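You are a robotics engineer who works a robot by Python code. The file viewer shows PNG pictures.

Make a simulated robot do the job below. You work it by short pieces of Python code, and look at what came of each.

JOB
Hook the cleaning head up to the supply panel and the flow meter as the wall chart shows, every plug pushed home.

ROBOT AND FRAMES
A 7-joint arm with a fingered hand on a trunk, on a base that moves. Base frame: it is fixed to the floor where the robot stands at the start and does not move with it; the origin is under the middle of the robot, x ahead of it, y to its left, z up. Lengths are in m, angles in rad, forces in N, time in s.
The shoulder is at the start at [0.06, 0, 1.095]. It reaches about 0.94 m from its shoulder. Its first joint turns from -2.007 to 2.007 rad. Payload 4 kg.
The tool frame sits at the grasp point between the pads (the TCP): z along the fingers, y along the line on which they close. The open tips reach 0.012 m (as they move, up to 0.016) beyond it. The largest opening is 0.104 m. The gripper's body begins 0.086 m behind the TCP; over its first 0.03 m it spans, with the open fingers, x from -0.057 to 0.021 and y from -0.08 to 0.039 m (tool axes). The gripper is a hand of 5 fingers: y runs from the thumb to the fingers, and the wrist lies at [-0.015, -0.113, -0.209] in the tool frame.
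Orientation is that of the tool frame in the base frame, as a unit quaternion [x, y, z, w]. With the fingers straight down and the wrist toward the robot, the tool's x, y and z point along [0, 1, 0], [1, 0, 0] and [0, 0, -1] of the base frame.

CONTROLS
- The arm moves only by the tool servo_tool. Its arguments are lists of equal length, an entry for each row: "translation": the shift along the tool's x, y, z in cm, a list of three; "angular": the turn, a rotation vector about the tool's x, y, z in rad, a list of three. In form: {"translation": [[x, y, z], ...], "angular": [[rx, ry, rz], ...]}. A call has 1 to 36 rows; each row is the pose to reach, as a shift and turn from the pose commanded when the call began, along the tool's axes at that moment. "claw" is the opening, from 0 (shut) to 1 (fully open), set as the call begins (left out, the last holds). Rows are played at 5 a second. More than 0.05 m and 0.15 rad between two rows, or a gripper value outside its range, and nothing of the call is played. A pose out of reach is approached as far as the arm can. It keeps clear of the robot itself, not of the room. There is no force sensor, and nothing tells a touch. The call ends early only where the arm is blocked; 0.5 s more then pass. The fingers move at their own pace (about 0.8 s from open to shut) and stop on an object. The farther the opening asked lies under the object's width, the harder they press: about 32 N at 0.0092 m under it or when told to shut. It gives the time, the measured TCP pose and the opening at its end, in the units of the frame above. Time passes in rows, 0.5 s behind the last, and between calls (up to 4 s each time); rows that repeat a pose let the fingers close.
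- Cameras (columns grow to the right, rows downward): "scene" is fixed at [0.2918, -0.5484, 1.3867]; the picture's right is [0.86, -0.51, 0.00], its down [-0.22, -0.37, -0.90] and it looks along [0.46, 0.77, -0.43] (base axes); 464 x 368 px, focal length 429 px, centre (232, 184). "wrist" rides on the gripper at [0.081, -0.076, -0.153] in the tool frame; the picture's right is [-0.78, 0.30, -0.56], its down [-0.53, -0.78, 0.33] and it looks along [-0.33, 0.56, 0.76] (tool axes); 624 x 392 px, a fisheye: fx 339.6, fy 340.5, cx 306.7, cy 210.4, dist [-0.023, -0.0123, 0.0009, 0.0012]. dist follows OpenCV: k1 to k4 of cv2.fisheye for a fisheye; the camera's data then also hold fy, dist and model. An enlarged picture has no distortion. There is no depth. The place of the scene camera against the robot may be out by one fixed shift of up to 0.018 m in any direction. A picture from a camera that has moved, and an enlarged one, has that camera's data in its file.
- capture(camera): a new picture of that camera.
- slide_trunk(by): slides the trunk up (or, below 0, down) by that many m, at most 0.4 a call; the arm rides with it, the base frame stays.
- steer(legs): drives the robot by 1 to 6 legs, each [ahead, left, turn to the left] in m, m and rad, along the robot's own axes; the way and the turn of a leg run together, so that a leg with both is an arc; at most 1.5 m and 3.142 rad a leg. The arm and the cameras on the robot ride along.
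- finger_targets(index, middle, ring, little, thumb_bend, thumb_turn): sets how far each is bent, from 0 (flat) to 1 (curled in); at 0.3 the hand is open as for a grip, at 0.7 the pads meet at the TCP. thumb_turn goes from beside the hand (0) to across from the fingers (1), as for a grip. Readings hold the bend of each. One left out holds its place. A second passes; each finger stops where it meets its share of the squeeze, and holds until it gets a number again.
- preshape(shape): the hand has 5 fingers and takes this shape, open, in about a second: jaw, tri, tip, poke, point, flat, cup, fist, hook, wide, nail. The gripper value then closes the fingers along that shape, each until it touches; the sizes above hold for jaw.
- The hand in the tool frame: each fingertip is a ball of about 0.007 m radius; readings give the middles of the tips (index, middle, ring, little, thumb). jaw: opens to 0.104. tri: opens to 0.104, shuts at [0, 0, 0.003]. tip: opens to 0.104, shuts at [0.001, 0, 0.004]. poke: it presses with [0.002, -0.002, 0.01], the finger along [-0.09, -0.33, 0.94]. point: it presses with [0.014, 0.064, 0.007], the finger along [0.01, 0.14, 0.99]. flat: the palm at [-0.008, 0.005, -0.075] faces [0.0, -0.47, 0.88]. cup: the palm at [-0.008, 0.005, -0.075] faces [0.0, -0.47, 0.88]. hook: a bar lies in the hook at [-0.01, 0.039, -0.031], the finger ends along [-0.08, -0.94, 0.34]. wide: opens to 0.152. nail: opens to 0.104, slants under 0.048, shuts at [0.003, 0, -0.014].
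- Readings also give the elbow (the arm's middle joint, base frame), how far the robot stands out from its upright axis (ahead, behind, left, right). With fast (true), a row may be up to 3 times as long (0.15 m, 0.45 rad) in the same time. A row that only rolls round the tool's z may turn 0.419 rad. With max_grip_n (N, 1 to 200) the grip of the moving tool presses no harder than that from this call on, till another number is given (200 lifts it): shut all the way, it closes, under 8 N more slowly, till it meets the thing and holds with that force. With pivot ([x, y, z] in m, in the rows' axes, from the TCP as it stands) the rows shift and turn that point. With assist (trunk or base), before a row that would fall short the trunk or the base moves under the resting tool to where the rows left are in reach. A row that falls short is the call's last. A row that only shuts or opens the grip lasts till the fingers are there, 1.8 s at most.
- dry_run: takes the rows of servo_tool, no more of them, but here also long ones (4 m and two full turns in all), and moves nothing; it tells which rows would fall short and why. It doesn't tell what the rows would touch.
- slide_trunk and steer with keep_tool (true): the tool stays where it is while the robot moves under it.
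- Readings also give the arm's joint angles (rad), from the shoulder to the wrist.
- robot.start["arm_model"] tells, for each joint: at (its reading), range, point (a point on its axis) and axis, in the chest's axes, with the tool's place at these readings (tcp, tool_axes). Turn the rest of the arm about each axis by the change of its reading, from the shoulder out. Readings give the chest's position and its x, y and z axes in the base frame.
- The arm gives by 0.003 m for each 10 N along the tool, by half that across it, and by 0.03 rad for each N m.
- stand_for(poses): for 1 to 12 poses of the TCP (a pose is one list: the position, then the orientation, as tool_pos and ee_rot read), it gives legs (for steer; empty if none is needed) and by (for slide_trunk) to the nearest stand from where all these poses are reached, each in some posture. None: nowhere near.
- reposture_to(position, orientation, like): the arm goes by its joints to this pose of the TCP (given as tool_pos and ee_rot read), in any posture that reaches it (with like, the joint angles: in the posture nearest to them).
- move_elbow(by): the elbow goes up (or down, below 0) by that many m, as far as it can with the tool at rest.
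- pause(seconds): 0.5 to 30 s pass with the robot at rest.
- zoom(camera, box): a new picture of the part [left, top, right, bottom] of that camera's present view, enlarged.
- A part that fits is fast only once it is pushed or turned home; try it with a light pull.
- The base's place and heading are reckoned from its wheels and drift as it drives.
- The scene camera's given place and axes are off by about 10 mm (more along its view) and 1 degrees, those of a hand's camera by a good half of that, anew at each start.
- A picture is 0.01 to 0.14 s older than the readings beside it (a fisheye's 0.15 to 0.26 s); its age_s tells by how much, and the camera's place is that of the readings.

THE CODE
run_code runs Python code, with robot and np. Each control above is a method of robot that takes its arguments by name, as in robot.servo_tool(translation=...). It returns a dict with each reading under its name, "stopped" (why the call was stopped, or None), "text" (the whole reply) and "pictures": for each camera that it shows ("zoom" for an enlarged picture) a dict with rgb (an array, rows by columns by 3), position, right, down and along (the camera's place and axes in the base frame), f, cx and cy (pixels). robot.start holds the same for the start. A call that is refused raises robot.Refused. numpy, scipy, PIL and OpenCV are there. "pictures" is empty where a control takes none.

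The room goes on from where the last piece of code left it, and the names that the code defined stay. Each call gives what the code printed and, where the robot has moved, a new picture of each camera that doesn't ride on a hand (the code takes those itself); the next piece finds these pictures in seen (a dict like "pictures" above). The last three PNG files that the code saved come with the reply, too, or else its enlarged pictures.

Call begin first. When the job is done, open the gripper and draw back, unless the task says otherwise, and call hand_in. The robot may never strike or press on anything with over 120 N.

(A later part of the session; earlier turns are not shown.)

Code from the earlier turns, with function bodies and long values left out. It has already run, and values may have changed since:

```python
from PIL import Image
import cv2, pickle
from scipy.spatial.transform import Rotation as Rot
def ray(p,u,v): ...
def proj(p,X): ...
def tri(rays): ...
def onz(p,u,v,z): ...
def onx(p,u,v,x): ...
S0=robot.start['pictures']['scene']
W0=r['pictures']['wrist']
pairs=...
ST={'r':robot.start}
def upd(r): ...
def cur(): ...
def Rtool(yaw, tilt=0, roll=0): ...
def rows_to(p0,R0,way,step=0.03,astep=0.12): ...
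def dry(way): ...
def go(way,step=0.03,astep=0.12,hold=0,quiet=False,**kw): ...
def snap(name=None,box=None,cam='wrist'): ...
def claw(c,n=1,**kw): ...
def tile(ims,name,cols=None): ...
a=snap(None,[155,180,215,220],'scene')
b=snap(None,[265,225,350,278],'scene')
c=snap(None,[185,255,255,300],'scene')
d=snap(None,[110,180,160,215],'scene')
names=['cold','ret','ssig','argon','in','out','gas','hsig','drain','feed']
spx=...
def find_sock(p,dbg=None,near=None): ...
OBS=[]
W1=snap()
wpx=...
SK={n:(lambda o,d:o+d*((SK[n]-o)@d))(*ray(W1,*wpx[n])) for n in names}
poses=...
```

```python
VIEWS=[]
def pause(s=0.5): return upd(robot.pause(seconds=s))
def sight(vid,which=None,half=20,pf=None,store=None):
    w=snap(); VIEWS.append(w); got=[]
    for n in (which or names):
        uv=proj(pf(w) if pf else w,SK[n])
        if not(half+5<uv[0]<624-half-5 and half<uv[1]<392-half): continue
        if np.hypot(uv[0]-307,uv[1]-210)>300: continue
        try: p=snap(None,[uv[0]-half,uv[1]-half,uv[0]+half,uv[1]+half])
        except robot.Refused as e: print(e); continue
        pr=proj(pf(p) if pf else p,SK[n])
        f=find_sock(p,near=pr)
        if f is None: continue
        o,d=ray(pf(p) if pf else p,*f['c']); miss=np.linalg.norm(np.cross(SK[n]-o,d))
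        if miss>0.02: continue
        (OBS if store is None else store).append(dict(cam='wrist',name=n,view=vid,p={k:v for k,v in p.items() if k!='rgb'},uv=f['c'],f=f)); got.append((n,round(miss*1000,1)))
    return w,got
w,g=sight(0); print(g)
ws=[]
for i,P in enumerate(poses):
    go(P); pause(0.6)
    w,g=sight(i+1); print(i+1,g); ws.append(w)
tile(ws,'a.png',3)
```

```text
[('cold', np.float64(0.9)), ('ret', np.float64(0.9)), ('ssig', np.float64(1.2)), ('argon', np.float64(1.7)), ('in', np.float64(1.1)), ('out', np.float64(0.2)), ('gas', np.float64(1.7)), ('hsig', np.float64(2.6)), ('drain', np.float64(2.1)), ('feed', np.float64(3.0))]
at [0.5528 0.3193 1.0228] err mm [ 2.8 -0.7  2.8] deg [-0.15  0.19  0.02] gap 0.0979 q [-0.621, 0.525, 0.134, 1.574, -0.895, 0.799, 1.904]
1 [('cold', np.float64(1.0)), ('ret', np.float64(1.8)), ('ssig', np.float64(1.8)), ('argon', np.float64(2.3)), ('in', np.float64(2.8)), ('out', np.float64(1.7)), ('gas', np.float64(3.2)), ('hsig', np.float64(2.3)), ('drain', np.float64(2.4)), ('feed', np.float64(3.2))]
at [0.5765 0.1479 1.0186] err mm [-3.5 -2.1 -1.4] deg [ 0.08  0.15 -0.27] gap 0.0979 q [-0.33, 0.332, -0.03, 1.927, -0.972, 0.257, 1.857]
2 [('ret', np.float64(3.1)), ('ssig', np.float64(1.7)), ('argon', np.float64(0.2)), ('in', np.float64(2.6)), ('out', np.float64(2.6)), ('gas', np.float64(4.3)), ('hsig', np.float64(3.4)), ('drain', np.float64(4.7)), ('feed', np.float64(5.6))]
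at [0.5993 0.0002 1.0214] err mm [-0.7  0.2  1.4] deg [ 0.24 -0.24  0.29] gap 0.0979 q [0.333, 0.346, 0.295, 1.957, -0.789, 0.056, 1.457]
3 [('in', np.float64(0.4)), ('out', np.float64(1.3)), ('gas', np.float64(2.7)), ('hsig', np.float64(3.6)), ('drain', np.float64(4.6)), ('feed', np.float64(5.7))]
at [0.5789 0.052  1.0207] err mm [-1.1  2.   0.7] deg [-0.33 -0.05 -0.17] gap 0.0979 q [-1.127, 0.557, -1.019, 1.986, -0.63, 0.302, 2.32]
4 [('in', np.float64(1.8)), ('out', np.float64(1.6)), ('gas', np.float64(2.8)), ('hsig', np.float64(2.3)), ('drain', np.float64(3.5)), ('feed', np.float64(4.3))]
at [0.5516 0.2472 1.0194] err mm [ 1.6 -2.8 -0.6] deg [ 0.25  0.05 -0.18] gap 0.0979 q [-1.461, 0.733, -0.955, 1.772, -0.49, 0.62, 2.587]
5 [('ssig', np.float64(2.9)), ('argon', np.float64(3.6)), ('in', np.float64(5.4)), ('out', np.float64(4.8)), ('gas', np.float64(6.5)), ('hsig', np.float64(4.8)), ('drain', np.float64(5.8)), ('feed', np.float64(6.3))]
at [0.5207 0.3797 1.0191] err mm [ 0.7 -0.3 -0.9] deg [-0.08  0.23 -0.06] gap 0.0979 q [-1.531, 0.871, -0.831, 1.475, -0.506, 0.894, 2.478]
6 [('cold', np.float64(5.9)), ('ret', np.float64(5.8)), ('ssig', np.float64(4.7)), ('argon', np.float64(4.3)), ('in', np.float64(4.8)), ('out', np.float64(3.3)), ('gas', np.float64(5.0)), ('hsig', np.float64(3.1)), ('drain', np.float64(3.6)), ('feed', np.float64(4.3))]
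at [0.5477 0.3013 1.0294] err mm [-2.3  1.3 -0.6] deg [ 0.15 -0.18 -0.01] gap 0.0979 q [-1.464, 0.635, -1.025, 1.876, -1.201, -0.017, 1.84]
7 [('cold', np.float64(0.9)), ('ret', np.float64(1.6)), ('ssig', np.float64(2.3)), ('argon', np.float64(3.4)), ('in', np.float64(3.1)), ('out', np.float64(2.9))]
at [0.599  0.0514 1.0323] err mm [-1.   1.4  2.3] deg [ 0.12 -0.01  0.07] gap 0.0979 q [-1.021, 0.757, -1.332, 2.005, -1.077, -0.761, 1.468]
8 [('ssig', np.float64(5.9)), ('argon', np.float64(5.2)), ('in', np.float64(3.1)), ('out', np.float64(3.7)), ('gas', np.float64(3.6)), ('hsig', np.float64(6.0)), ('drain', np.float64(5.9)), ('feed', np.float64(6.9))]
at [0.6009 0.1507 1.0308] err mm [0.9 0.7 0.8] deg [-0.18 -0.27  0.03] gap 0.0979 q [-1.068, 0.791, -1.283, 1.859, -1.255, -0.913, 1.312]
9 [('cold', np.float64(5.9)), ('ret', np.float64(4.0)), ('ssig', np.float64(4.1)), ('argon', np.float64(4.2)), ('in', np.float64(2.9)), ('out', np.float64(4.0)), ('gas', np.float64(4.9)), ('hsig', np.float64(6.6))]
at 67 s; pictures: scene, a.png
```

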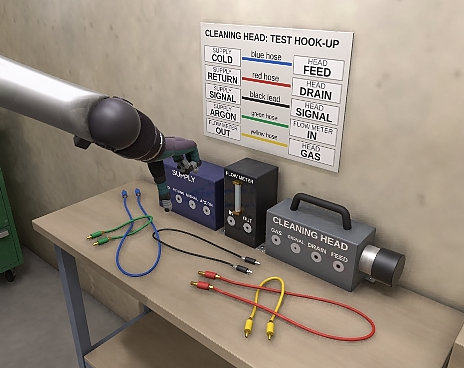

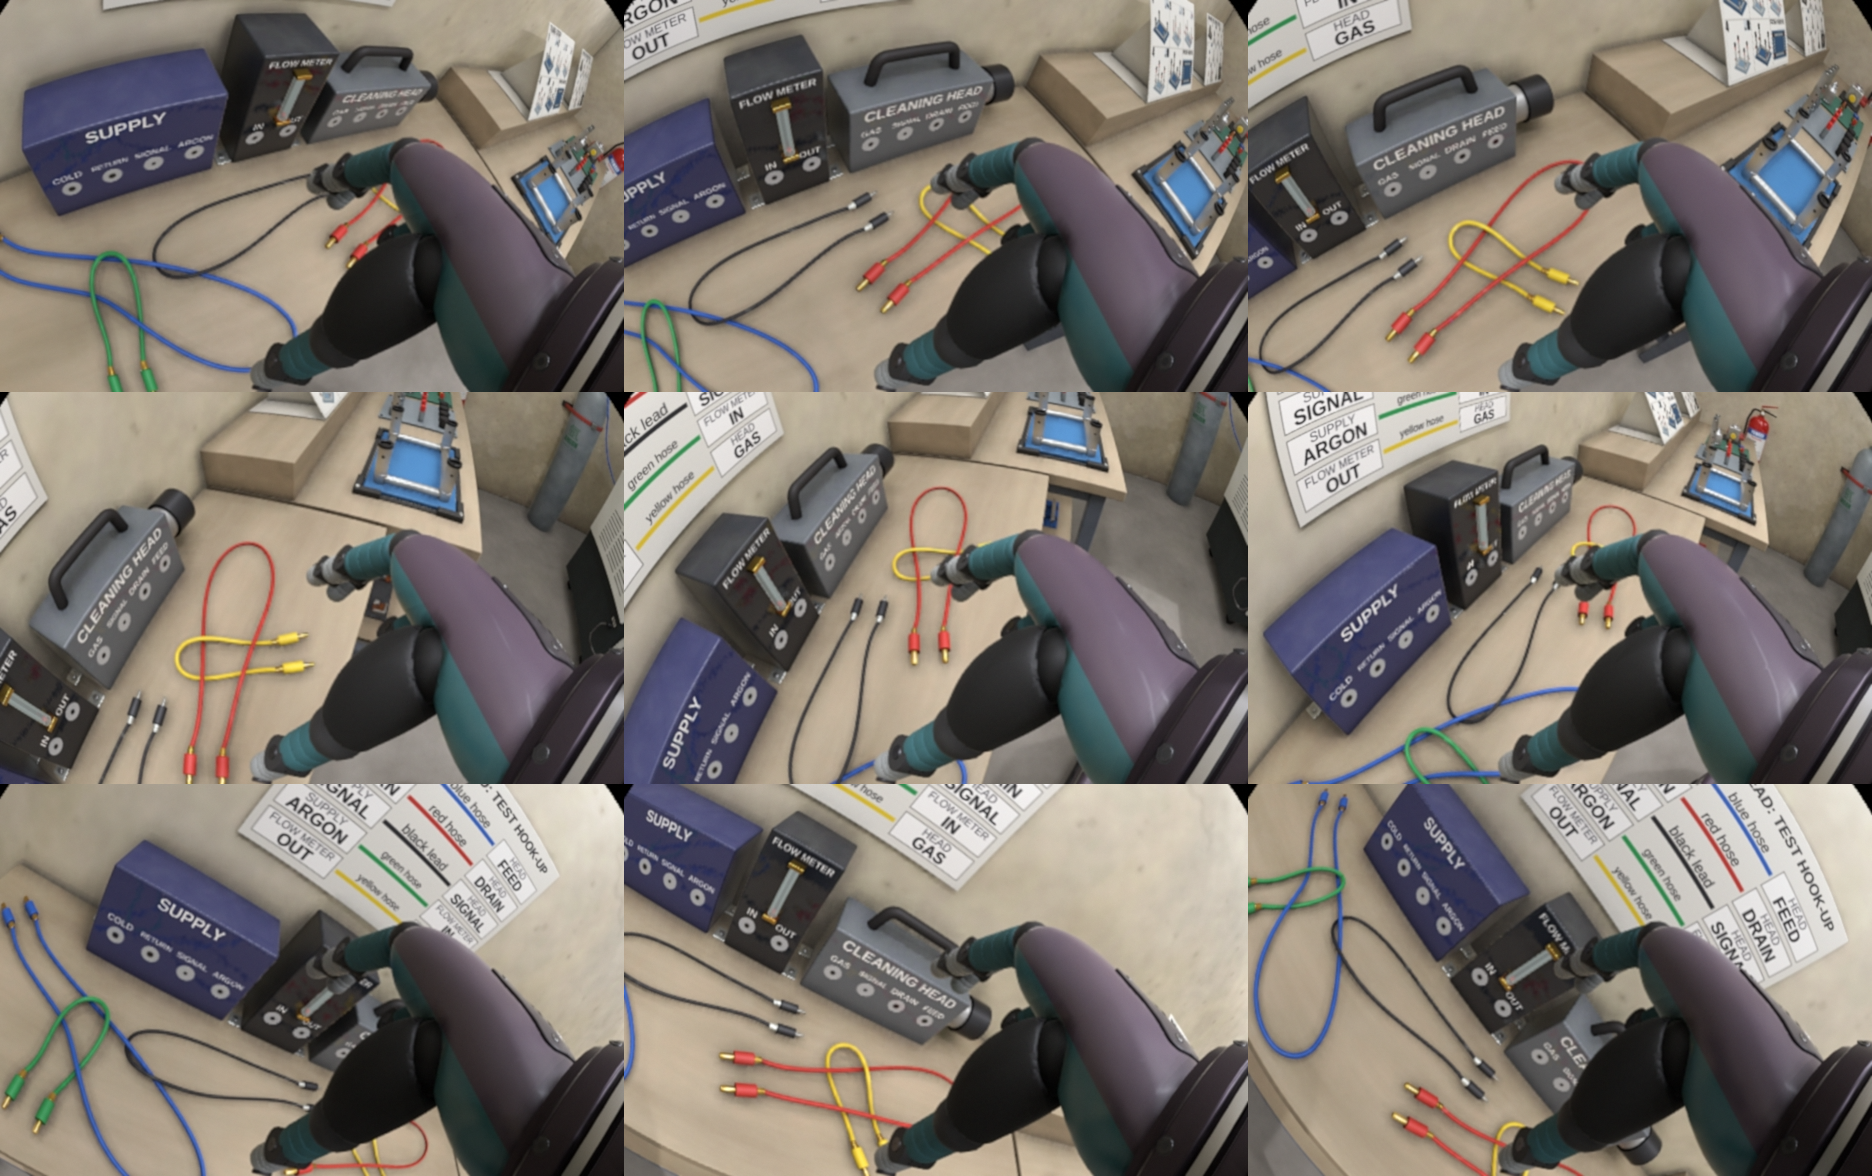

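```python
from scipy.optimize import least_squares
def camR(p):
    M=np.column_stack([p['right'],p['down'],p['along']]); U,_,Vt=np.linalg.svd(M); return U@Vt
def corr(p,c,extra=None):
    q=dict(p); R=camR(p); pos=np.array(p['position'])+R@c[:3]; R2=R@Rot.from_rotvec(c[3:6]).as_matrix()
    if extra is not None: pos=pos+extra[:3]; R2=Rot.from_rotvec(extra[3:]).as_matrix()@R2
    q['position']=pos; q['right'],q['down'],q['along']=R2.T; return q
def BA(obs,sp=0.001,sa=0.002,verbose=True):
    vids=sorted({o['view'] for o in obs if o['cam']=='wrist'})
    def unpack(x): return x[:6],x[6:12],x[12:42].reshape(10,3),x[42:].reshape(-1,6)
    def res(x):
        cw,cs,P,E=unpack(x); out=[]
        for o in obs:
            q=corr(o['p'],cw,E[vids.index(o['view'])]) if o['cam']=='wrist' else corr(o['p'],cs)
            X=P[names.index(o['name'])]; out.append((proj(q,X)-o['uv'])/q['f']*np.linalg.norm(X-q['position'])/0.0001)
        out+= [cw[:3]/0.006,cw[3:]/0.01,cs[:3]/0.015,cs[3:]/0.02,(E[:,:3]/sp).ravel(),(E[:,3:]/sa).ravel()]
        return np.concatenate(out)
    x0=np.concatenate([np.zeros(12),np.array([SK[n] for n in names]).ravel(),np.zeros(6*len(vids))])
    s=least_squares(res,x0,loss='soft_l1',f_scale=2,x_scale=0.001)
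    cw,cs,P,E=unpack(s.x); sd=np.sqrt(np.diag(np.linalg.inv(s.jac.T@s.jac)))
    if verbose:
        print('cw',cw,'sd',sd[:6]);print('cs',cs,'sd',sd[6:12]); print('E mm/mrad\n',np.round(E*1000,2)); rr=s.fun[:2*len(obs)]*0.1; print('rms mm',rr.std(),abs(rr).max()); print(P, sd[12:15])
    return cw,cs,P,E
CW,CS,P,E=BA(OBS)
print(np.linalg.norm(np.diff(P,axis=0),axis=1))
d=P[0]-P[-1]; print(np.degrees(np.arctan2(d[1],d[0]))-90)
```

```text
cw [ 0.0014  0.0007  0.0047 -0.0029  0.0034  0.0053] sd [0.0012 0.0008 0.0023 0.0017 0.0021 0.0028]
cs [ 0.0012 -0.003  -0.0099  0.0114  0.0134  0.0134] sd [0.0061 0.0111 0.0058 0.0099 0.0049 0.0082]
E mm/mrad
 [[-0.23  0.43  0.42  0.02 -0.37 -1.14]
 [ 0.03  0.23  0.17 -1.42 -0.76  0.17]
 [ 0.09 -0.31 -0.44  1.5   1.02  1.3 ]
 [-0.1   0.75  0.24  1.9   0.06 -0.36]
 [ 0.17 -0.46 -0.18 -0.27  0.1  -0.76]
 [-0.02  0.15 -0.54 -0.43  0.45  0.14]
 [-0.36 -0.41  0.51 -0.92 -0.21  1.45]
 [ 0.29 -0.13 -0.27 -0.76 -0.16  0.7 ]
 [ 0.13  0.11  0.23 -0.57 -0.75 -0.71]
 [ 0.02 -0.29 -0.18  0.81  0.63 -1.05]]
rms mm 0.0315679358868485 0.14463874084701522
[[ 0.7189  0.5144  0.8333]
 [ 0.7357  0.4619  0.8332]
 [ 0.7523  0.4095  0.8333]
 [ 0.7692  0.3571  0.8333]
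 [ 0.7961  0.2731  0.8332]
 [ 0.8125  0.2216  0.8332]
 [ 0.8394  0.1376  0.8332]
 [ 0.8561  0.0851  0.8332]
 [ 0.8729  0.0326  0.8331]
 [ 0.8897 -0.0199  0.8332]] [0.0014 0.0012 0.0021]
[0.0551 0.055  0.055  0.0882 0.0541 0.0882 0.0551 0.0551 0.0551]
17.731212971836186
at 67 s; pictures: none, as the robot has not moved
```

```python
YAW=np.degrees(np.arctan2(*(P[0]-P[-1])[[1,0]]))-90
O0=P.mean(0); RB0=Rot.from_euler('z',YAW,degrees=True).as_matrix()
# bench frame: origin socket row centre (z = socket height), u into the panel, v left
SB={n:RB0.T@(P[i]-O0) for i,n in enumerate(names)}
for n in names: print(n,np.round(SB[n]*1000,2))
REG={'R':RB0.copy(),'t':O0.copy()}
def b2r(X): return REG['R']@np.array(X,float)+REG['t']
def r2b(X): return REG['R'].T@(np.array(X,float)-REG['t'])
def toB(p,extra=None):
    if p['cam']=='scene':
        q=corr(p,CS); R,t=RB0,O0
    else:
        q=corr(p,CW,extra); R,t=REG['R'],REG['t']
    q['position']=R.T@(q['position']-t)
    for k in('right','down','along'): q[k]=R.T@q[k]
    return q
S0['cam']='scene'
def look(X,half,cam='wrist',name=None):
    # zoom round bench point X; half = half-size in m
    w=FULL[cam]; q=toB(w); uv=proj(q,X); d=np.linalg.norm(np.array(X)-q['position']); h=half/d*w['f']
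    H,W=w['rgb'].shape[:2]; hy=h*(368/464 if cam=='scene' else 1)
    b=[max(0,uv[0]-h),max(0,uv[1]-hy),min(W,uv[0]+h),min(H,uv[1]+hy)]
    return toB(snap(name,b,cam))
FULL={'scene':S0}
def ortho(qs,z,u0=-0.36,u1=0.05,v0=-0.55,v1=0.6,res=0.0007):
    us=np.arange(u1,u0,-res); vs=np.arange(v1,v0,-res); V,U=np.meshgrid(vs,us)
    X=np.stack([U,V,np.full_like(U,z)],-1); outs=[]
    for p in qs:
        d=X-p['position']; cx=d@p['right'];cy=d@p['down'];cz=d@p['along']
        if p.get('model')=='fisheye':
            r=np.hypot(cx,cy); th=np.arctan2(r,cz); k=p['dist']; td=th*(1+k[0]*th**2+k[1]*th**4+k[2]*th**6+k[3]*th**8)
            mx=p['f']*td*cx/r+p['cx']; my=p['fy']*td*cy/r+p['cy']
        else: mx=p['f']*cx/cz+p['cx']; my=p['f']*cy/cz+p['cy']; mx[cz<0]=-9
        outs.append(cv2.remap(p['rgb'],(mx-0.5).astype(np.float32),(my-0.5).astype(np.float32),cv2.INTER_CUBIC))
    out=np.zeros_like(outs[0])
    for o in outs[::-1]:
        m=o.sum(2)>0; m=cv2.erode(m.astype(np.uint8),np.ones((5,5)))>0; out[m]=o[m]
    for v in np.arange(np.ceil(v0*10)/10,v1,0.1):
        x=int((v1-v)/res); cv2.line(out,(x,0),(x,8),(255,255,255),1); cv2.putText(out,'%.1f'%v,(x-14,22),0,0.45,(255,255,255),1)
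        for u in np.arange(np.ceil(u0*10)/10,u1,0.1): cv2.drawMarker(out,(x,int((u1-u)/res)),(255,255,255),0,7)
    for u in np.arange(np.ceil(u0*10)/10,u1,0.1): cv2.putText(out,'%.1f'%u,(2,int((u1-u)/res)+4),0,0.45,(255,255,255),1)
    return out
for k,(a,b) in pairs.items():
    W0['cam']='wrist'; X,e=tri([ray(toB(S0),*a),ray(toB(W0),*b)]); print(k,X,e[0])
```

```text
cold [ -0.01 280.41   0.06]
ret [  0.03 225.35  -0.  ]
ssig [ -0.1 170.3   0.1]
argon [  0.03 115.26   0.05]
in [ 0.06 27.08  0.  ]
out [  0.04 -27.     0.  ]
gas [   0.04 -115.17   -0.03]
hsig [  -0.05 -170.27   -0.03]
drain [  -0.02 -225.41   -0.08]
feed [  -0.01 -280.55   -0.06]
cold [ 0.0024  0.2825 -0.0031] 0.0002630382229366208
argon [0.0015 0.1169 0.0005] 0.00033739480920467834
in [0.0005 0.0266 0.0012] 0.00133953714203209
out [ 0.0017 -0.026   0.0013] 0.00021998722085766513
gas [ 0.0004 -0.1155 -0.0009] 0.0006392782423657712
blue1 [-0.0283  0.4503 -0.0419] 0.0008930101580807626
blue2 [ 0.0125  0.4344 -0.0485] 0.00046555962808159004
g1 [-0.2228  0.3087 -0.0478] 0.0009551255909155139
g2 [-0.2323  0.2666 -0.042 ] 0.00042360523758144835
r1 [-0.1598 -0.0442 -0.0412] 0.0014441408055032349
r2 [-0.1951 -0.0585 -0.0443] 0.0009459500159045725
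k1 [-0.0512 -0.0775 -0.0465] 0.0009404305761754437
k2 [-0.0893 -0.083  -0.0496] 0.0003078469135887895
y1 [-0.2263 -0.2121 -0.0455] 0.00019934170230259817
at 67 s; pictures: none, as the robot has not moved
```

```python
go(([0.45,0.25,1.15],Rtool(85,5)))
pause(0.5)
def scene_map(z=-0.050,**kw):
    bs=[[70,175,190,270],[100,215,220,310],[170,215,290,310],[180,270,300,365],[270,260,390,355],[0,140,240,330],[200,170,464,368]]
    return ortho([toB(snap(None,b,'scene')) for b in bs],z,**kw)
Image.fromarray(scene_map()).save('a.png')
zs=[toB(snap(None,b)) for b in ([0,60,170,230],[20,140,220,340],[130,100,330,300],[220,130,400,310])]
Image.fromarray(ortho(zs,-0.05)).save('b.png')
```

```text
at [0.4481 0.2498 1.1474] err mm [-1.9 -0.2 -2.6] deg [ 0.03  0.06 -0.03] gap 0.098 q [-1.744, 1.093, -2.026, 1.789, -1.984, -1.227, 3.009]
at 74 s; pictures: scene, a.png, b.png
```

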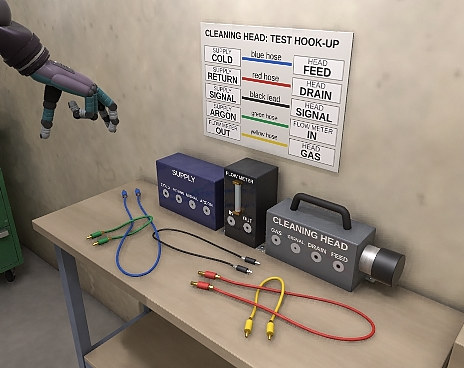

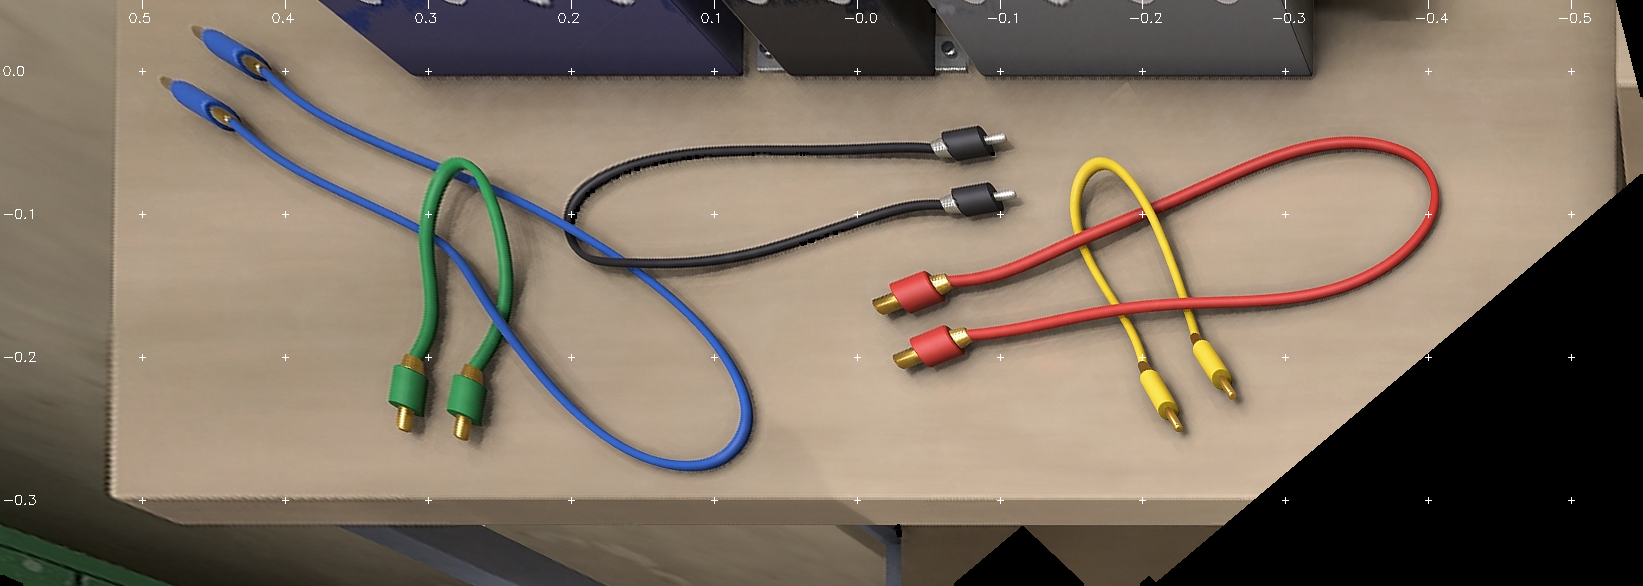

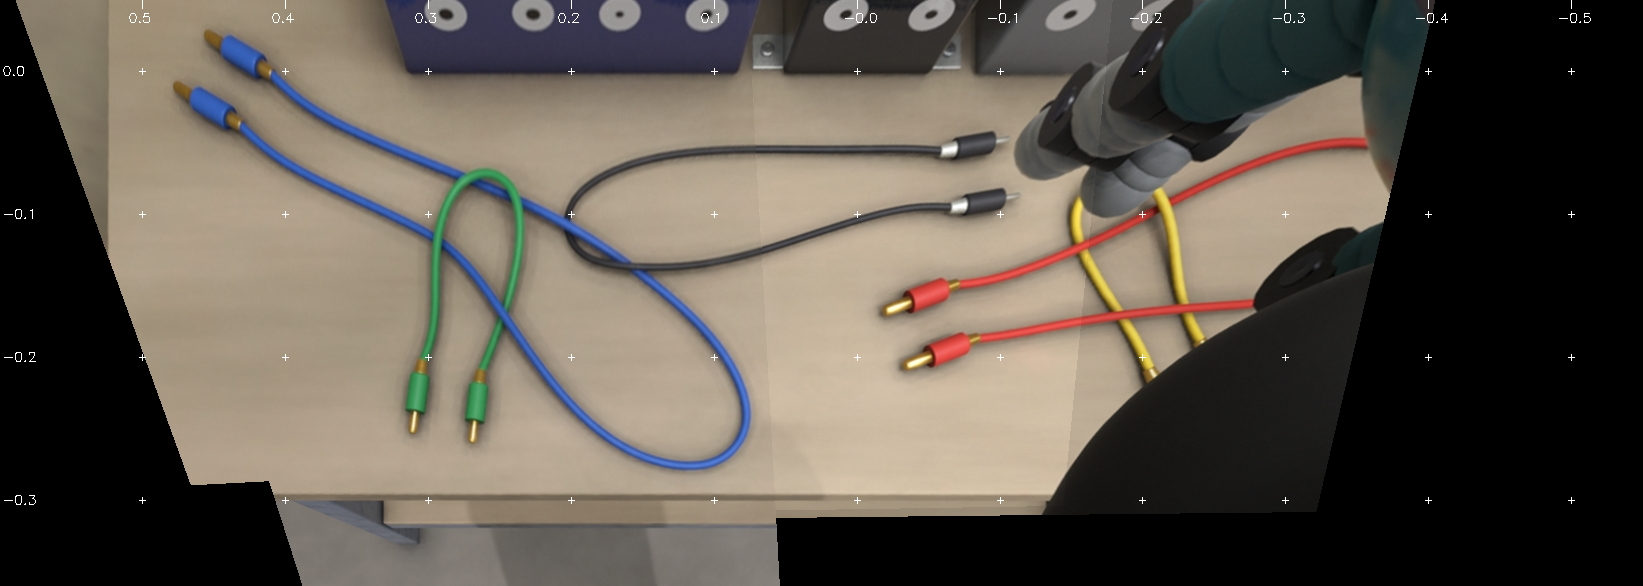

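```python
AM=robot.start['arm_model']; Q0=np.array(AM['at']); QR=np.array(AM['range']); JP=np.array(AM['point']); JA=np.array(AM['axis']); JA/=np.linalg.norm(JA,axis=1)[:,None]
TA=np.array(AM['tool_axes']).T; U_,_,V_=np.linalg.svd(TA); TA=U_@V_
def rodr(a,t):
    K=np.array([[0,-a[2],a[1]],[a[2],0,-a[0]],[-a[1],a[0],0]]); return np.eye(3)+np.sin(t)*K+(1-np.cos(t))*K@K
def fk(q):
    R=np.eye(3);t=np.zeros(3);pts=[];ax=[]
    for i in range(7):
        pts.append(R@JP[i]+t); ax.append(R@JA[i])
        Ri=rodr(JA[i],q[i]-Q0[i]); t=t+R@(JP[i]-Ri@JP[i]); R=R@Ri
    return R@np.array(AM['tcp'])+t,R@TA,np.array(pts),np.array(ax)
def chest():
    r=ST['r']; return np.array(r['chest position']),np.array(r['chest axes']).T
cp,cR=chest(); p,R,pts,ax=fk(ST['r']['joint angles']); print(cR@p+cp,cur()[0],cR@pts[3]+cp,ST['r']['elbow'])
def ik(p,R,q0,qpref=None,it=150):
    q=np.array(q0,float); mid=QR.mean(1); half=(QR[:,1]-QR[:,0])/2
    for k in range(it):
        pp,RR,pts,ax=fk(q); e=np.concatenate([p-pp,0.3*Rot.from_matrix(R@RR.T).as_rotvec()])
        J=np.vstack([np.cross(ax,pp-pts).T,0.3*ax.T]); Ji=J.T@np.linalg.inv(J@J.T+1e-4*np.eye(6))
        g=-((q-mid)/half)**5*0.3 if qpref is None else (qpref-q)*0.2
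        dq=Ji@e+((np.eye(7)-Ji@J)@g if k<it-20 else 0); dq*=min(1,0.3/abs(dq).max()); q=np.clip(q+dq,QR[:,0],QR[:,1])
        if abs(dq).max()<1e-5: break
    return q,np.linalg.norm(e),np.min(np.minimum(q-QR[:,0],QR[:,1]-q))
print('robot in bench',r2b([0,0,0]))
QN=np.array([-0.538,0.346,0.243,1.635,-0.789,0.949,1.421])
tests={n:(SB[n]+[-0.02,0,0],0) for n in ['cold','ssig','in','hsig','feed']}
tests.update({'blue':([0.012,0.43,-0.046],58),'blue2':([-0.025,0.45,-0.046],58),'green':([-0.225,0.308,-0.046],172),'red':([-0.195,-0.065,-0.046],110),'yel':([-0.22,-0.215,-0.046],205),'blk':([-0.052,-0.08,-0.046],97)})
for stand in [(-0.63,0.1,1.095),(-0.63,0.1,0.95),(-0.68,0.1,0.95)]:
    print(stand)
    for n,(X,y) in tests.items():
        pc=np.array(X)-[stand[0],stand[1],stand[2]-O0[2]]
        q,e,m=ik(pc,Rtool(y),QN); print('  ',n,np.round(q,2),round(e,4),round(m,2),'elbow',np.round(fk(q)[2][3]+[stand[0],stand[1],stand[2]-O0[2]],2))
```

```text
[0.4489 0.2519 1.1463] [0.4481 0.2501 1.1469] [0.0072 0.3094 1.255 ] [0.0093, 0.3078, 1.2565]
robot in bench [-0.8414  0.0094 -0.8332]
(-0.63, 0.1, 1.095)
   cold [-0.9   1.35 -0.93  1.    0.33  1.32  1.87] 0.0 0.69 elbow [-0.36  0.37  0.34]
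   ssig [-0.82  1.27 -0.92  1.24  0.29  1.09  1.73] 0.0 0.91 elbow [-0.34  0.34  0.37]
   in [-0.57  1.17 -0.83  1.38  0.14  0.85  1.6 ] 0.0 1.15 elbow [-0.3   0.27  0.4 ]
   hsig [-0.06  1.11 -0.59  1.29 -0.18  0.69  1.51] 0.0 1.25 elbow [-0.26  0.12  0.42]
   feed [ 0.26  1.16 -0.41  1.08 -0.35  0.71  1.43] 0.0 1.05 elbow [-0.26  0.02  0.4 ]
   blue [-0.81  1.26 -0.29  0.98 -0.49  0.79  1.63] 0.0 0.94 elbow [-0.34  0.34  0.37]
   blue2 [-0.92  1.23 -0.36  1.07 -0.43  0.77  1.67] 0.0 1.03 elbow [-0.37  0.36  0.38]
   green [-0.4   0.84 -0.15  2.03 -1.51 -0.69  0.5 ] 0.0 0.63 elbow [-0.33  0.2   0.5 ]
   red [ 0.26  0.89 -0.46  2.05 -1.29 -0.85  0.56] 0.0 0.6 elbow [-0.31  0.03  0.48]
   yel [ 1.25  1.41  0.97  1.14 -0.66  1.57 -2.39] 0.0001 0.44 elbow [-0.46 -0.23  0.32]
   blk [ 0.15  1.   -0.42  1.68 -1.32 -0.61  1.07] 0.0 0.98 elbow [-0.28  0.05  0.45]
(-0.63, 0.1, 0.95)
   cold [-0.88  1.09 -0.9   0.98  0.15  1.51  1.82] 0.0 0.5 elbow [-0.37  0.34  0.28]
   ssig [-0.81  0.98 -0.9   1.22  0.08  1.29  1.7 ] 0.0 0.72 elbow [-0.37  0.31  0.31]
   in [-0.54  0.86 -0.78  1.36 -0.09  1.08  1.59] 0.0 0.93 elbow [-0.34  0.24  0.34]
   hsig [-0.02  0.84 -0.52  1.26 -0.29  0.92  1.42] 0.0 1.08 elbow [-0.31  0.1   0.35]
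   feed [ 0.26  0.92 -0.4   1.05 -0.32  0.92  1.27] 0.0 1.02 elbow [-0.3   0.03  0.33]
   blue [-0.77  1.   -0.2   1.01 -0.53  0.98  1.5 ] 0.0 0.98 elbow [-0.36  0.3   0.31]
   blue2 [-0.86  0.96 -0.24  1.1  -0.52  0.98  1.57] 0.0 1.03 elbow [-0.38  0.31  0.32]
   green [ 0.67  0.83  1.21  2.06 -0.42  0.44 -0.8 ] 0.0 0.59 elbow [-0.37 -0.06  0.35]
   red [ 1.17  0.46  0.59  2.09  0.78  0.42 -1.71] 0.0 0.57 elbow [-0.51 -0.04  0.43]
   yel [ 1.26  1.12  0.97  1.17 -0.44  1.73 -2.38] 0.0 0.28 elbow [-0.47 -0.2   0.27]
   blk [ 1.    0.75  0.73  1.71 -0.29  0.3  -0.42] 0.0 0.94 elbow [-0.44 -0.1   0.37]
(-0.68, 0.1, 0.95)
   cold [-0.71  1.19 -0.81  0.66  0.11  1.63  1.83] 0.0 0.37 elbow [-0.37  0.31  0.25]
   ssig [-0.66  1.08 -0.83  0.96  0.07  1.39  1.69] 0.0 0.61 elbow [-0.38  0.29  0.28]
   in [-0.43  0.97 -0.72  1.11 -0.08  1.18  1.57] 0.0 0.82 elbow [-0.36  0.22  0.32]
   hsig [ 0.03  0.96 -0.48  1.01 -0.26  1.05  1.4 ] 0.0 0.96 elbow [-0.33  0.09  0.32]
   feed [ 0.29  1.07 -0.37  0.76 -0.29  1.07  1.25] 0.0 0.73 elbow [-0.33  0.01  0.29]
   blue [-0.67  1.13 -0.14  0.75 -0.54  1.07  1.4 ] 0.0 0.71 elbow [-0.37  0.3   0.27]
   blue2 [-0.76  1.07 -0.19  0.87 -0.52  1.05  1.47] 0.0 0.84 elbow [-0.4   0.31  0.29]
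   green [ 0.62  0.9   1.17  1.9  -0.44  0.53 -0.85] 0.0 0.76 elbow [-0.4  -0.06  0.33]
   red [ 1.21  0.61  0.77  1.95  0.33  0.35 -1.26] 0.0 0.7 elbow [-0.55 -0.09  0.4 ]
   yel [ 1.11  1.18  0.93  0.97 -0.43  1.8  -2.37] 0.0 0.21 elbow [-0.48 -0.19  0.25]
   blk [ 0.89  0.84  0.71  1.53 -0.38  0.37 -0.33] 0.0 1.06 elbow [-0.46 -0.1   0.35]
at 74 s; pictures: none, as the robot has not moved
```

```python
def repost(p,R,like):
    r=upd(robot.reposture_to(position=list(map(float,p)),orientation=Rot.from_matrix(R).as_quat().tolist(),like=list(map(float,like))))
    print('repost',r['stopped'],r['tool_pos'],r['joint angles']); return r
go(([0.43,0.25,1.22],Rtool(90,0)))
repost([0.41,0.25,1.21],Rtool(90),Q0)
P1=([0.40,0.22,1.18],Rtool(90,0,35))
print(dry([P1])['text'], P1[1]@np.array([-0.33,0.56,0.76]))
```

```text
at [0.4338 0.2522 1.221 ] err mm [3.8 2.2 1. ] deg [ 0.16 -0.    0.  ] gap 0.098 q [-1.677, 1.098, -2.201, 1.613, -2.002, -1.471, 2.925]
repost None [0.4101, 0.2497, 1.2097] [-0.646, -0.051, 0.129, 1.693, -0.497, 1.059, 0.925]
every row is in reach
fingertips at the last pose, as now bent (base frame): [[0.445, 0.229, 1.144], [0.446, 0.211, 1.143], [0.426, 0.195, 1.229], [0.429, 0.184, 1.236], [0.35, 0.22, 1.213]] [ 0.0228 -0.33   -0.9438]
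at 84 s; pictures: scene
```

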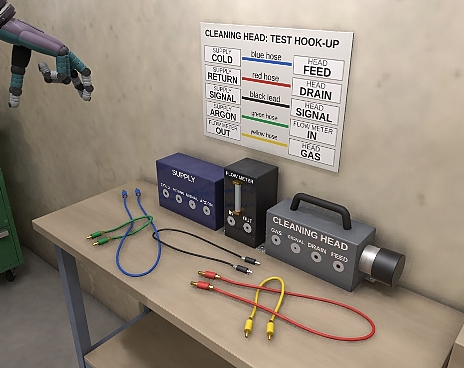

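```python
P1=([0.36,0.25,1.15],Rtool(75,10,35))
print(dry([P1])['text'])
go(P1); pause(0.5)
w=snap(); w2=cv2.resize(w['rgb'],None,fx=2,fy=2,interpolation=cv2.INTER_CUBIC)
q=corr(w,CW)
for a in np.linspace(0,2*np.pi,60):
    uv=proj(q,[0.276*np.cos(a),0.276*np.sin(a),0.15])*2; cv2.circle(w2,tuple(int(x) for x in uv),2,(255,0,0),-1)
Image.fromarray(w2).save('a.png')
```

```text
every row is in reach
fingertips at the last pose, as now bent (base frame): [[0.407, 0.247, 1.116], [0.401, 0.231, 1.112], [0.373, 0.211, 1.195], [0.372, 0.199, 1.2], [0.312, 0.264, 1.183]]
at [0.3604 0.2505 1.1501] err mm [0.4 0.5 0.1] deg [-0.18  0.34 -0.23] gap 0.0979 q [-0.532, 0.059, 0.03, 1.689, 0.065, 1.267, 0.916]
at 88 s; pictures: scene, a.png
```

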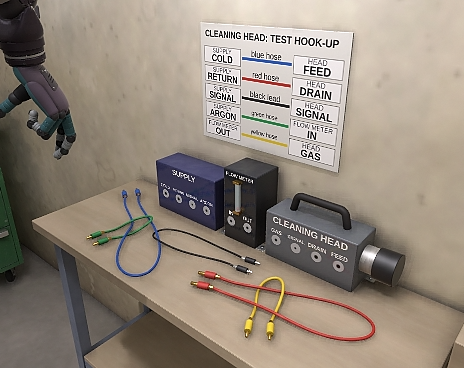

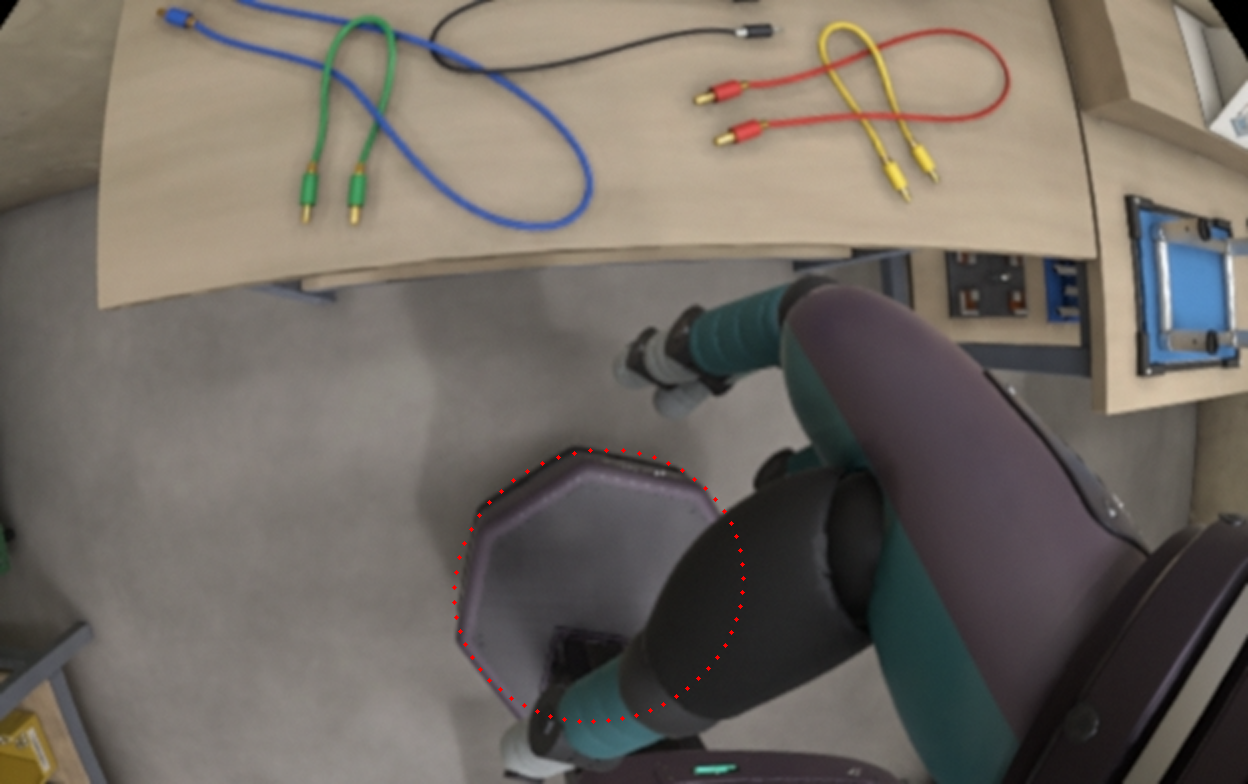

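```python
go(([0.40,0.15,1.12],Rtool(75,5)))
r=upd(robot.steer(legs=[[0,0,float(np.radians(YAW))],[0.20,0.09,0]])); print(r['text'])
def bpose():
    p,R=cur(); return r2b(p),REG['R'].T@R
def gob(way,**kw):
    if not isinstance(way,list): way=[way]
    q=kw.pop('quiet',False)
    r=go([(b2r(p),REG['R']@R) for p,R in way],quiet=True,**kw)
    p,R=bpose()
    if not q: print('at',p,'err',np.round((p-way[-1][0])*1000,1),np.round(np.degrees(Rot.from_matrix(R@way[-1][1].T).as_rotvec()),2),'gap',r['finger_gap'],'q',r['joint angles'])
    return r
print(bpose())
pause(0.5)
for n in names: SK[n]=b2r(SB[n])
O2=[]
w,g=sight(20,pf=lambda p:corr(p,CW),store=O2); print(g); Image.fromarray(w['rgb']).save('a.png')
```

```text
at [0.3993 0.1505 1.1197] err mm [-0.7  0.5 -0.3] deg [0.25 0.12 0.29] gap 0.0979 q [-0.485, -0.197, 0.084, 2.091, -0.55, 0.806, 1.155]
clock: 95.4
tool_pos: [0.4979, 0.4132, 1.12]
ee_rot: [0.687, 0.725, 0.031, -0.034]
finger_gap: 0.0979
shape: tri
bend: [0.3, 0.3, 0.95, 0.96, 0.33, 0.97]
fingertips: [[0.0084, 0.0579, 0.0021], [-0.0089, 0.0595, 0.0041], [-0.0249, -0.0065, -0.0549], [-0.0361, -0.008, -0.0623], [0.0007, -0.059, 0.0023]]
joint angles: [-0.483, -0.195, 0.084, 2.089, -0.553, 0.803, 1.159]
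elbow: [0.1736, 0.1188, 1.4388]
trunk travel left (down, up): [-0.675, 0.315]
robot x, y, heading: [0.1602, 0.1458, 0.308]
stands out: [0.472, 0.276, 0.276, 0.276]
chest position: [0.1642, 0.1498, 1.0952]
chest axes: [[0.9521, 0.3057, -0.0006], [-0.3057, 0.9521, -0.001], [0.0002, 0.0011, 1.0]]
(array([-0.2413,  0.2513,  0.2868]), array([[ 0.2519,  0.9675,  0.0215],
       [ 0.9634, -0.2528,  0.0894],
       [ 0.0919, -0.0018, -0.9958]]))
[('cold', np.float64(5.6)), ('ret', np.float64(5.3)), ('ssig', np.float64(5.2)), ('argon', np.float64(5.0)), ('out', np.float64(4.7))]
at 98 s; pictures: scene, a.png
```

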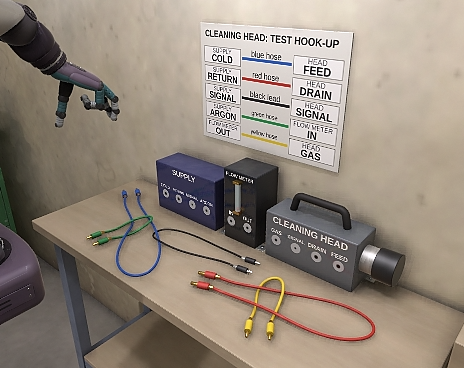

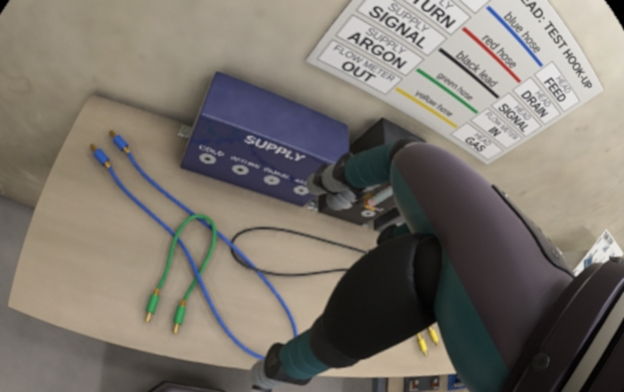

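```python
sB=toB(S0)
for nm,(u,v) in {'supply TL':(156,161),'supply TR':(215.5,181.5),'supply BL':(159.5,206),'supply BR':(216,230.5),'fm TL':(224,168),'fm TR':(255,177),'fm BR':(255.5,248.5),'head TL':(266.5,210),'head TR':(357,245),'head BR':(351,292),'float top':(238,183)}.items(): print(nm,onx(sB,u,v,0.0))
print('handle',onx(sB,300,195,0.04),onx(sB,345,209,0.04))
poses2=[([-0.16,0.22,0.13],Rtool(40,10)),([-0.13,0.2,0.10],Rtool(0,10)),([-0.15,0.0,0.10],Rtool(0,10)),([-0.13,-0.16,0.10],Rtool(5,10)),([-0.13,-0.18,0.10],Rtool(45,20)),([-0.15,-0.18,0.12],Rtool(85,0,-15)),([-0.15,0.0,0.12],Rtool(85,-10,-5)),([-0.15,0.15,0.12],Rtool(85,15,-20))]
def dryb(way):
    if not isinstance(way,list): way=[way]
    return dry([(b2r(p),REG['R']@R) for p,R in way])['text'].split('\nfingertips')[0]
for P_ in poses2: print(dryb(P_), P_[0]+P_[1]@np.array([0.081,-0.076,-0.153]))
```

```text
supply TL [0.     0.3129 0.0948]
supply TR [0.    0.079 0.098]
supply BL [ 0.      0.315  -0.0536]
supply BR [ 0.      0.0816 -0.0498]
fm TL [0.     0.0489 0.1439]
fm TR [-0.     -0.0485  0.1471]
fm BR [ 0.     -0.0542 -0.0503]
head TL [ 0.     -0.0846  0.0714]
head TR [ 0.     -0.3156  0.0697]
head BR [ 0.     -0.3167 -0.051 ]
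float top [0.     0.0035 0.1161]
handle [ 0.04   -0.1494  0.1166] [ 0.04   -0.2625  0.119 ]
every row is in reach [-0.1681  0.3124  0.2947]
every row is in reach [-0.0768  0.276   0.2647]
every row is in reach [-0.0968  0.076   0.2647]
every row is in reach [-0.0836 -0.0797  0.2647]
every row is in reach [-0.1669 -0.1094  0.2715]
every row is in reach [-0.2555 -0.0895  0.2481]
every row is in reach [-0.228   0.1136  0.2495]
every row is in reach [-0.2753  0.1997  0.2526]
at 100 s; pictures: scene
```

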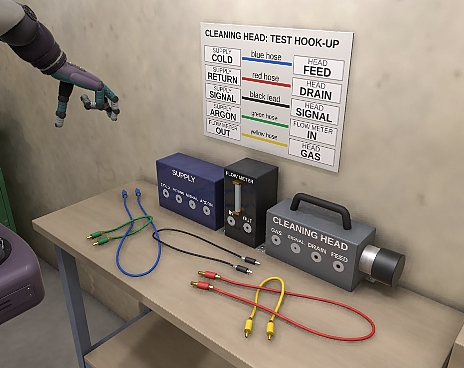

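```python
PL0={'g1':([-0.225,0.308],172),'g2':([-0.231,0.266],173),'r1':([-0.156,-0.049],108),'r2':([-0.193,-0.064],110),'k1':([-0.051,-0.082],279),'k2':([-0.09,-0.088],279),'y1':([-0.222,-0.212],207),'y2':([-0.20,-0.25],208),'b1':([-0.025,0.452],58),'b2':([0.011,0.431],58)}
PIMG={k:[] for k in PL0}
def hand_mask_hit(uv):
    poly=np.array([[300,165],[400,130],[450,150],[624,280],[624,392],[240,392],[250,345],[310,300],[360,240],[305,210]],np.float32)
    return cv2.pointPolygonTest(poly,(float(uv[0]),float(uv[1])),True)>-15
ws=[];hs=[]
for i,P_ in enumerate(poses2):
    gob(P_); pause(0.6)
    w,g=sight(21+i,pf=lambda p:corr(p,CW),store=O2,half=26); print(i,[x[0] for x in g]); ws.append(w); FULL['wrist']=w
    for k,(xy,y) in PL0.items():
        X=[xy[0],xy[1],-0.047]; uv=proj(toB(w),X)
        if 40<uv[0]<580 and 30<uv[1]<362 and not hand_mask_hit(uv) and np.linalg.norm(toB(w)['position']-X)<0.5:
            q=look(X,0.042); q['view']=21+i; PIMG[k].append(q)
    if i in(1,2,3): hs.append(look(P_[0]+[0,0.03,0.1],0.17,'scene'))
tile(ws,'a.png',3); tile(hs,'b.png')
print({k:len(v) for k,v in PIMG.items()})
```

```text
at [-0.1558  0.2204  0.1291] err [ 4.2  0.4 -0.9] [-0.16  0.12  0.13] gap 0.0979 q [-0.447, 0.349, 0.068, 2.051, -1.04, 0.742, 2.238]
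0 ['cold', 'ret', 'ssig', 'argon', 'in', 'out', 'gas', 'hsig', 'drain', 'feed']
at [-0.1325  0.2008  0.1002] err [-2.5  0.8  0.2] [-0.02  0.13 -0.06] gap 0.0979 q [-0.487, 0.604, 0.005, 1.745, -0.724, 1.121, 2.559]
1 ['cold', 'ret', 'ssig', 'argon', 'in', 'gas']
Traceback (most recent call last):
  File "code19", line 15, in <module>
    if i in(1,2,3): hs.append(look(P_[0]+[0,0.03,0.1],0.17,'scene'))
                              ~~~~^^^^^^^^^^^^^^^^^^^^^^^^^^^^^^^^^
  File "code12", line 21, in look
    w=FULL[cam]; q=toB(w); uv=proj(q,X); d=np.linalg.norm(np.array(X)-q['position']); h=half/d*w['f']
                              ~~~~^^^^^
  File "code3", line 14, in proj
    d=np.array(X)-p['position']; c=np.array([d@p['right'],d@p['down'],d@p['along']])
      ~~~~~~~~~~~^~~~~~~~~~~~~~
ValueError: operands could not be broadcast together with shapes (6,) (3,)
at 111 s; pictures: scene, 248_zoom.png, 249_zoom.png, 250_zoom.png
```

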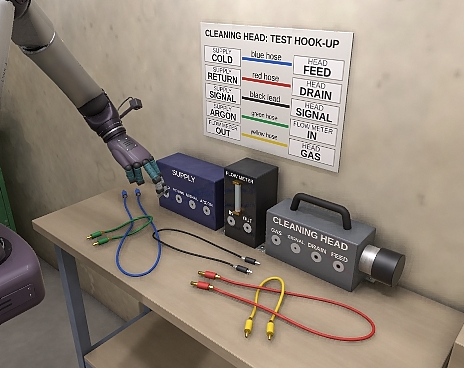

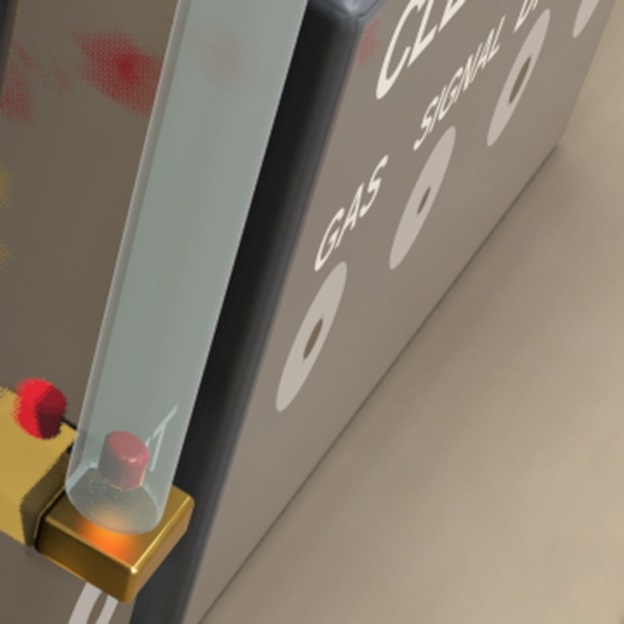

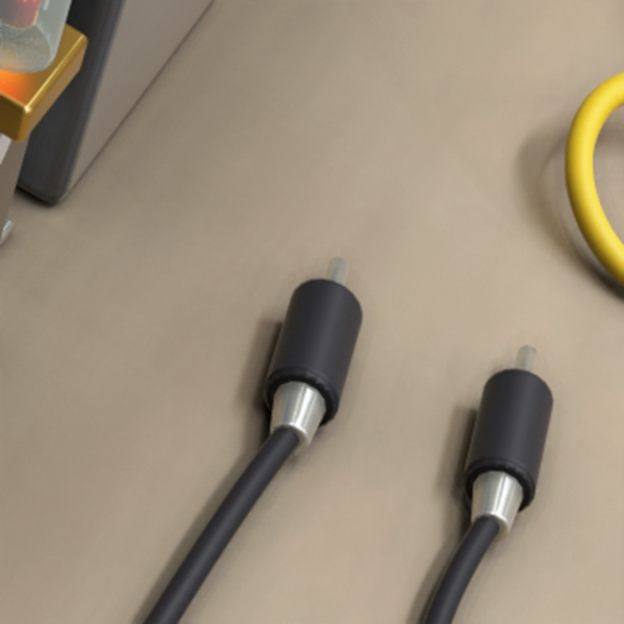

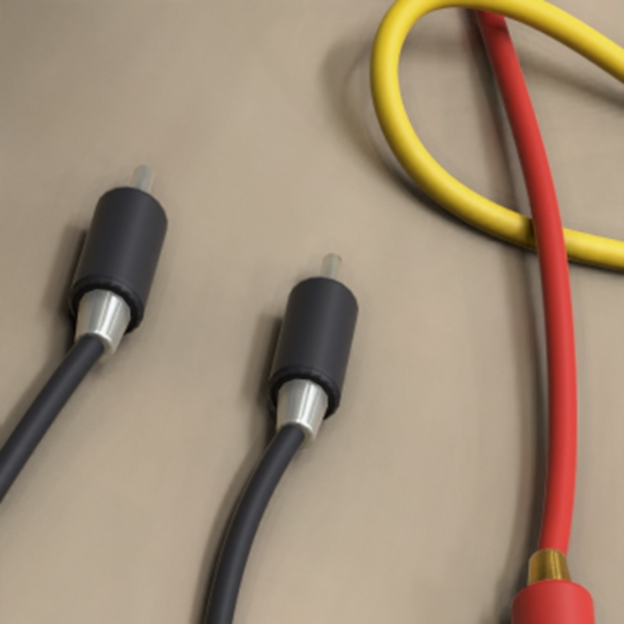

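```python
for i,P_ in enumerate(poses2):
    if i<2: continue
    gob(P_); pause(0.6)
    w,g=sight(21+i,pf=lambda p:corr(p,CW),store=O2,half=26); print(i,[x[0] for x in g]); ws.append(w); FULL['wrist']=w
    for k,(xy,y) in PL0.items():
        X=[xy[0],xy[1],-0.047]; uv=proj(toB(w),X)
        if 40<uv[0]<580 and 30<uv[1]<362 and not hand_mask_hit(uv) and np.linalg.norm(toB(w)['position']-X)<0.5:
            q=look(X,0.042); q['view']=21+i; PIMG[k].append(q)
    if i in(2,3): hs.append(look(np.array(P_[0])+[0,0.03,0.1],0.17,'scene'))
    if i==6: TUBE1=look([0,0,0.06],0.09)
tile(ws,'a.png',3); tile(hs,'b.png')
TUBE2=look([0,0,0.06],0.1,'scene'); tile([TUBE1,TUBE2],'c.png')
print({k:len(v) for k,v in PIMG.items()})
```

```text
at [-0.1502 -0.0034  0.101 ] err [-0.2 -3.4  1. ] [ 0.13 -0.36 -0.04] gap 0.0979 q [-0.171, 0.464, -0.176, 1.998, -0.908, 0.752, 2.36]
2 ['in', 'gas', 'hsig', 'drain', 'feed']
at [-0.129  -0.1562  0.0957] err [ 1.   3.8 -4.3] [ 0.35 -0.1  -0.35] gap 0.0979 q [0.178, 0.559, -0.237, 1.861, -0.934, 0.482, 1.988]
3 ['gas', 'hsig', 'drain', 'feed']
at [-0.1331 -0.1829  0.1009] err [-3.1 -2.9  0.9] [-0.31  0.42  0.25] gap 0.0979 q [1.211, 0.627, 0.628, 1.908, -1.213, 0.072, 1.281]
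4 ['out', 'gas', 'hsig', 'drain', 'feed']
at [-0.1491 -0.1816  0.1217] err [ 0.9 -1.6  1.7] [-0.29  0.1   0.16] gap 0.0979 q [1.206, 0.553, 0.476, 1.965, -1.511, -0.353, 0.841]
5 ['in', 'out', 'gas', 'hsig', 'drain', 'feed']
at [-0.152  -0.0007  0.1216] err [-2.  -0.7  1.6] [0.23 0.11 0.1 ] gap 0.0979 q [-0.012, 0.284, -0.262, 2.218, -0.201, -0.101, 0.033]
6 ['ret', 'ssig', 'argon', 'in', 'out', 'gas', 'hsig']
at [-0.1473  0.1544  0.1195] err [ 2.7  4.4 -0.5] [ 0.08 -0.13  0.09] gap 0.0979 q [0.129, 0.351, 0.133, 2.405, -0.194, -0.637, 0.323]
7 ['cold', 'ret', 'ssig', 'argon']
{'g1': 0, 'g2': 0, 'r1': 3, 'r2': 2, 'k1': 6, 'k2': 6, 'y1': 0, 'y2': 0, 'b1': 0, 'b2': 1}
at 142 s; pictures: scene, a.png, b.png, c.png
```

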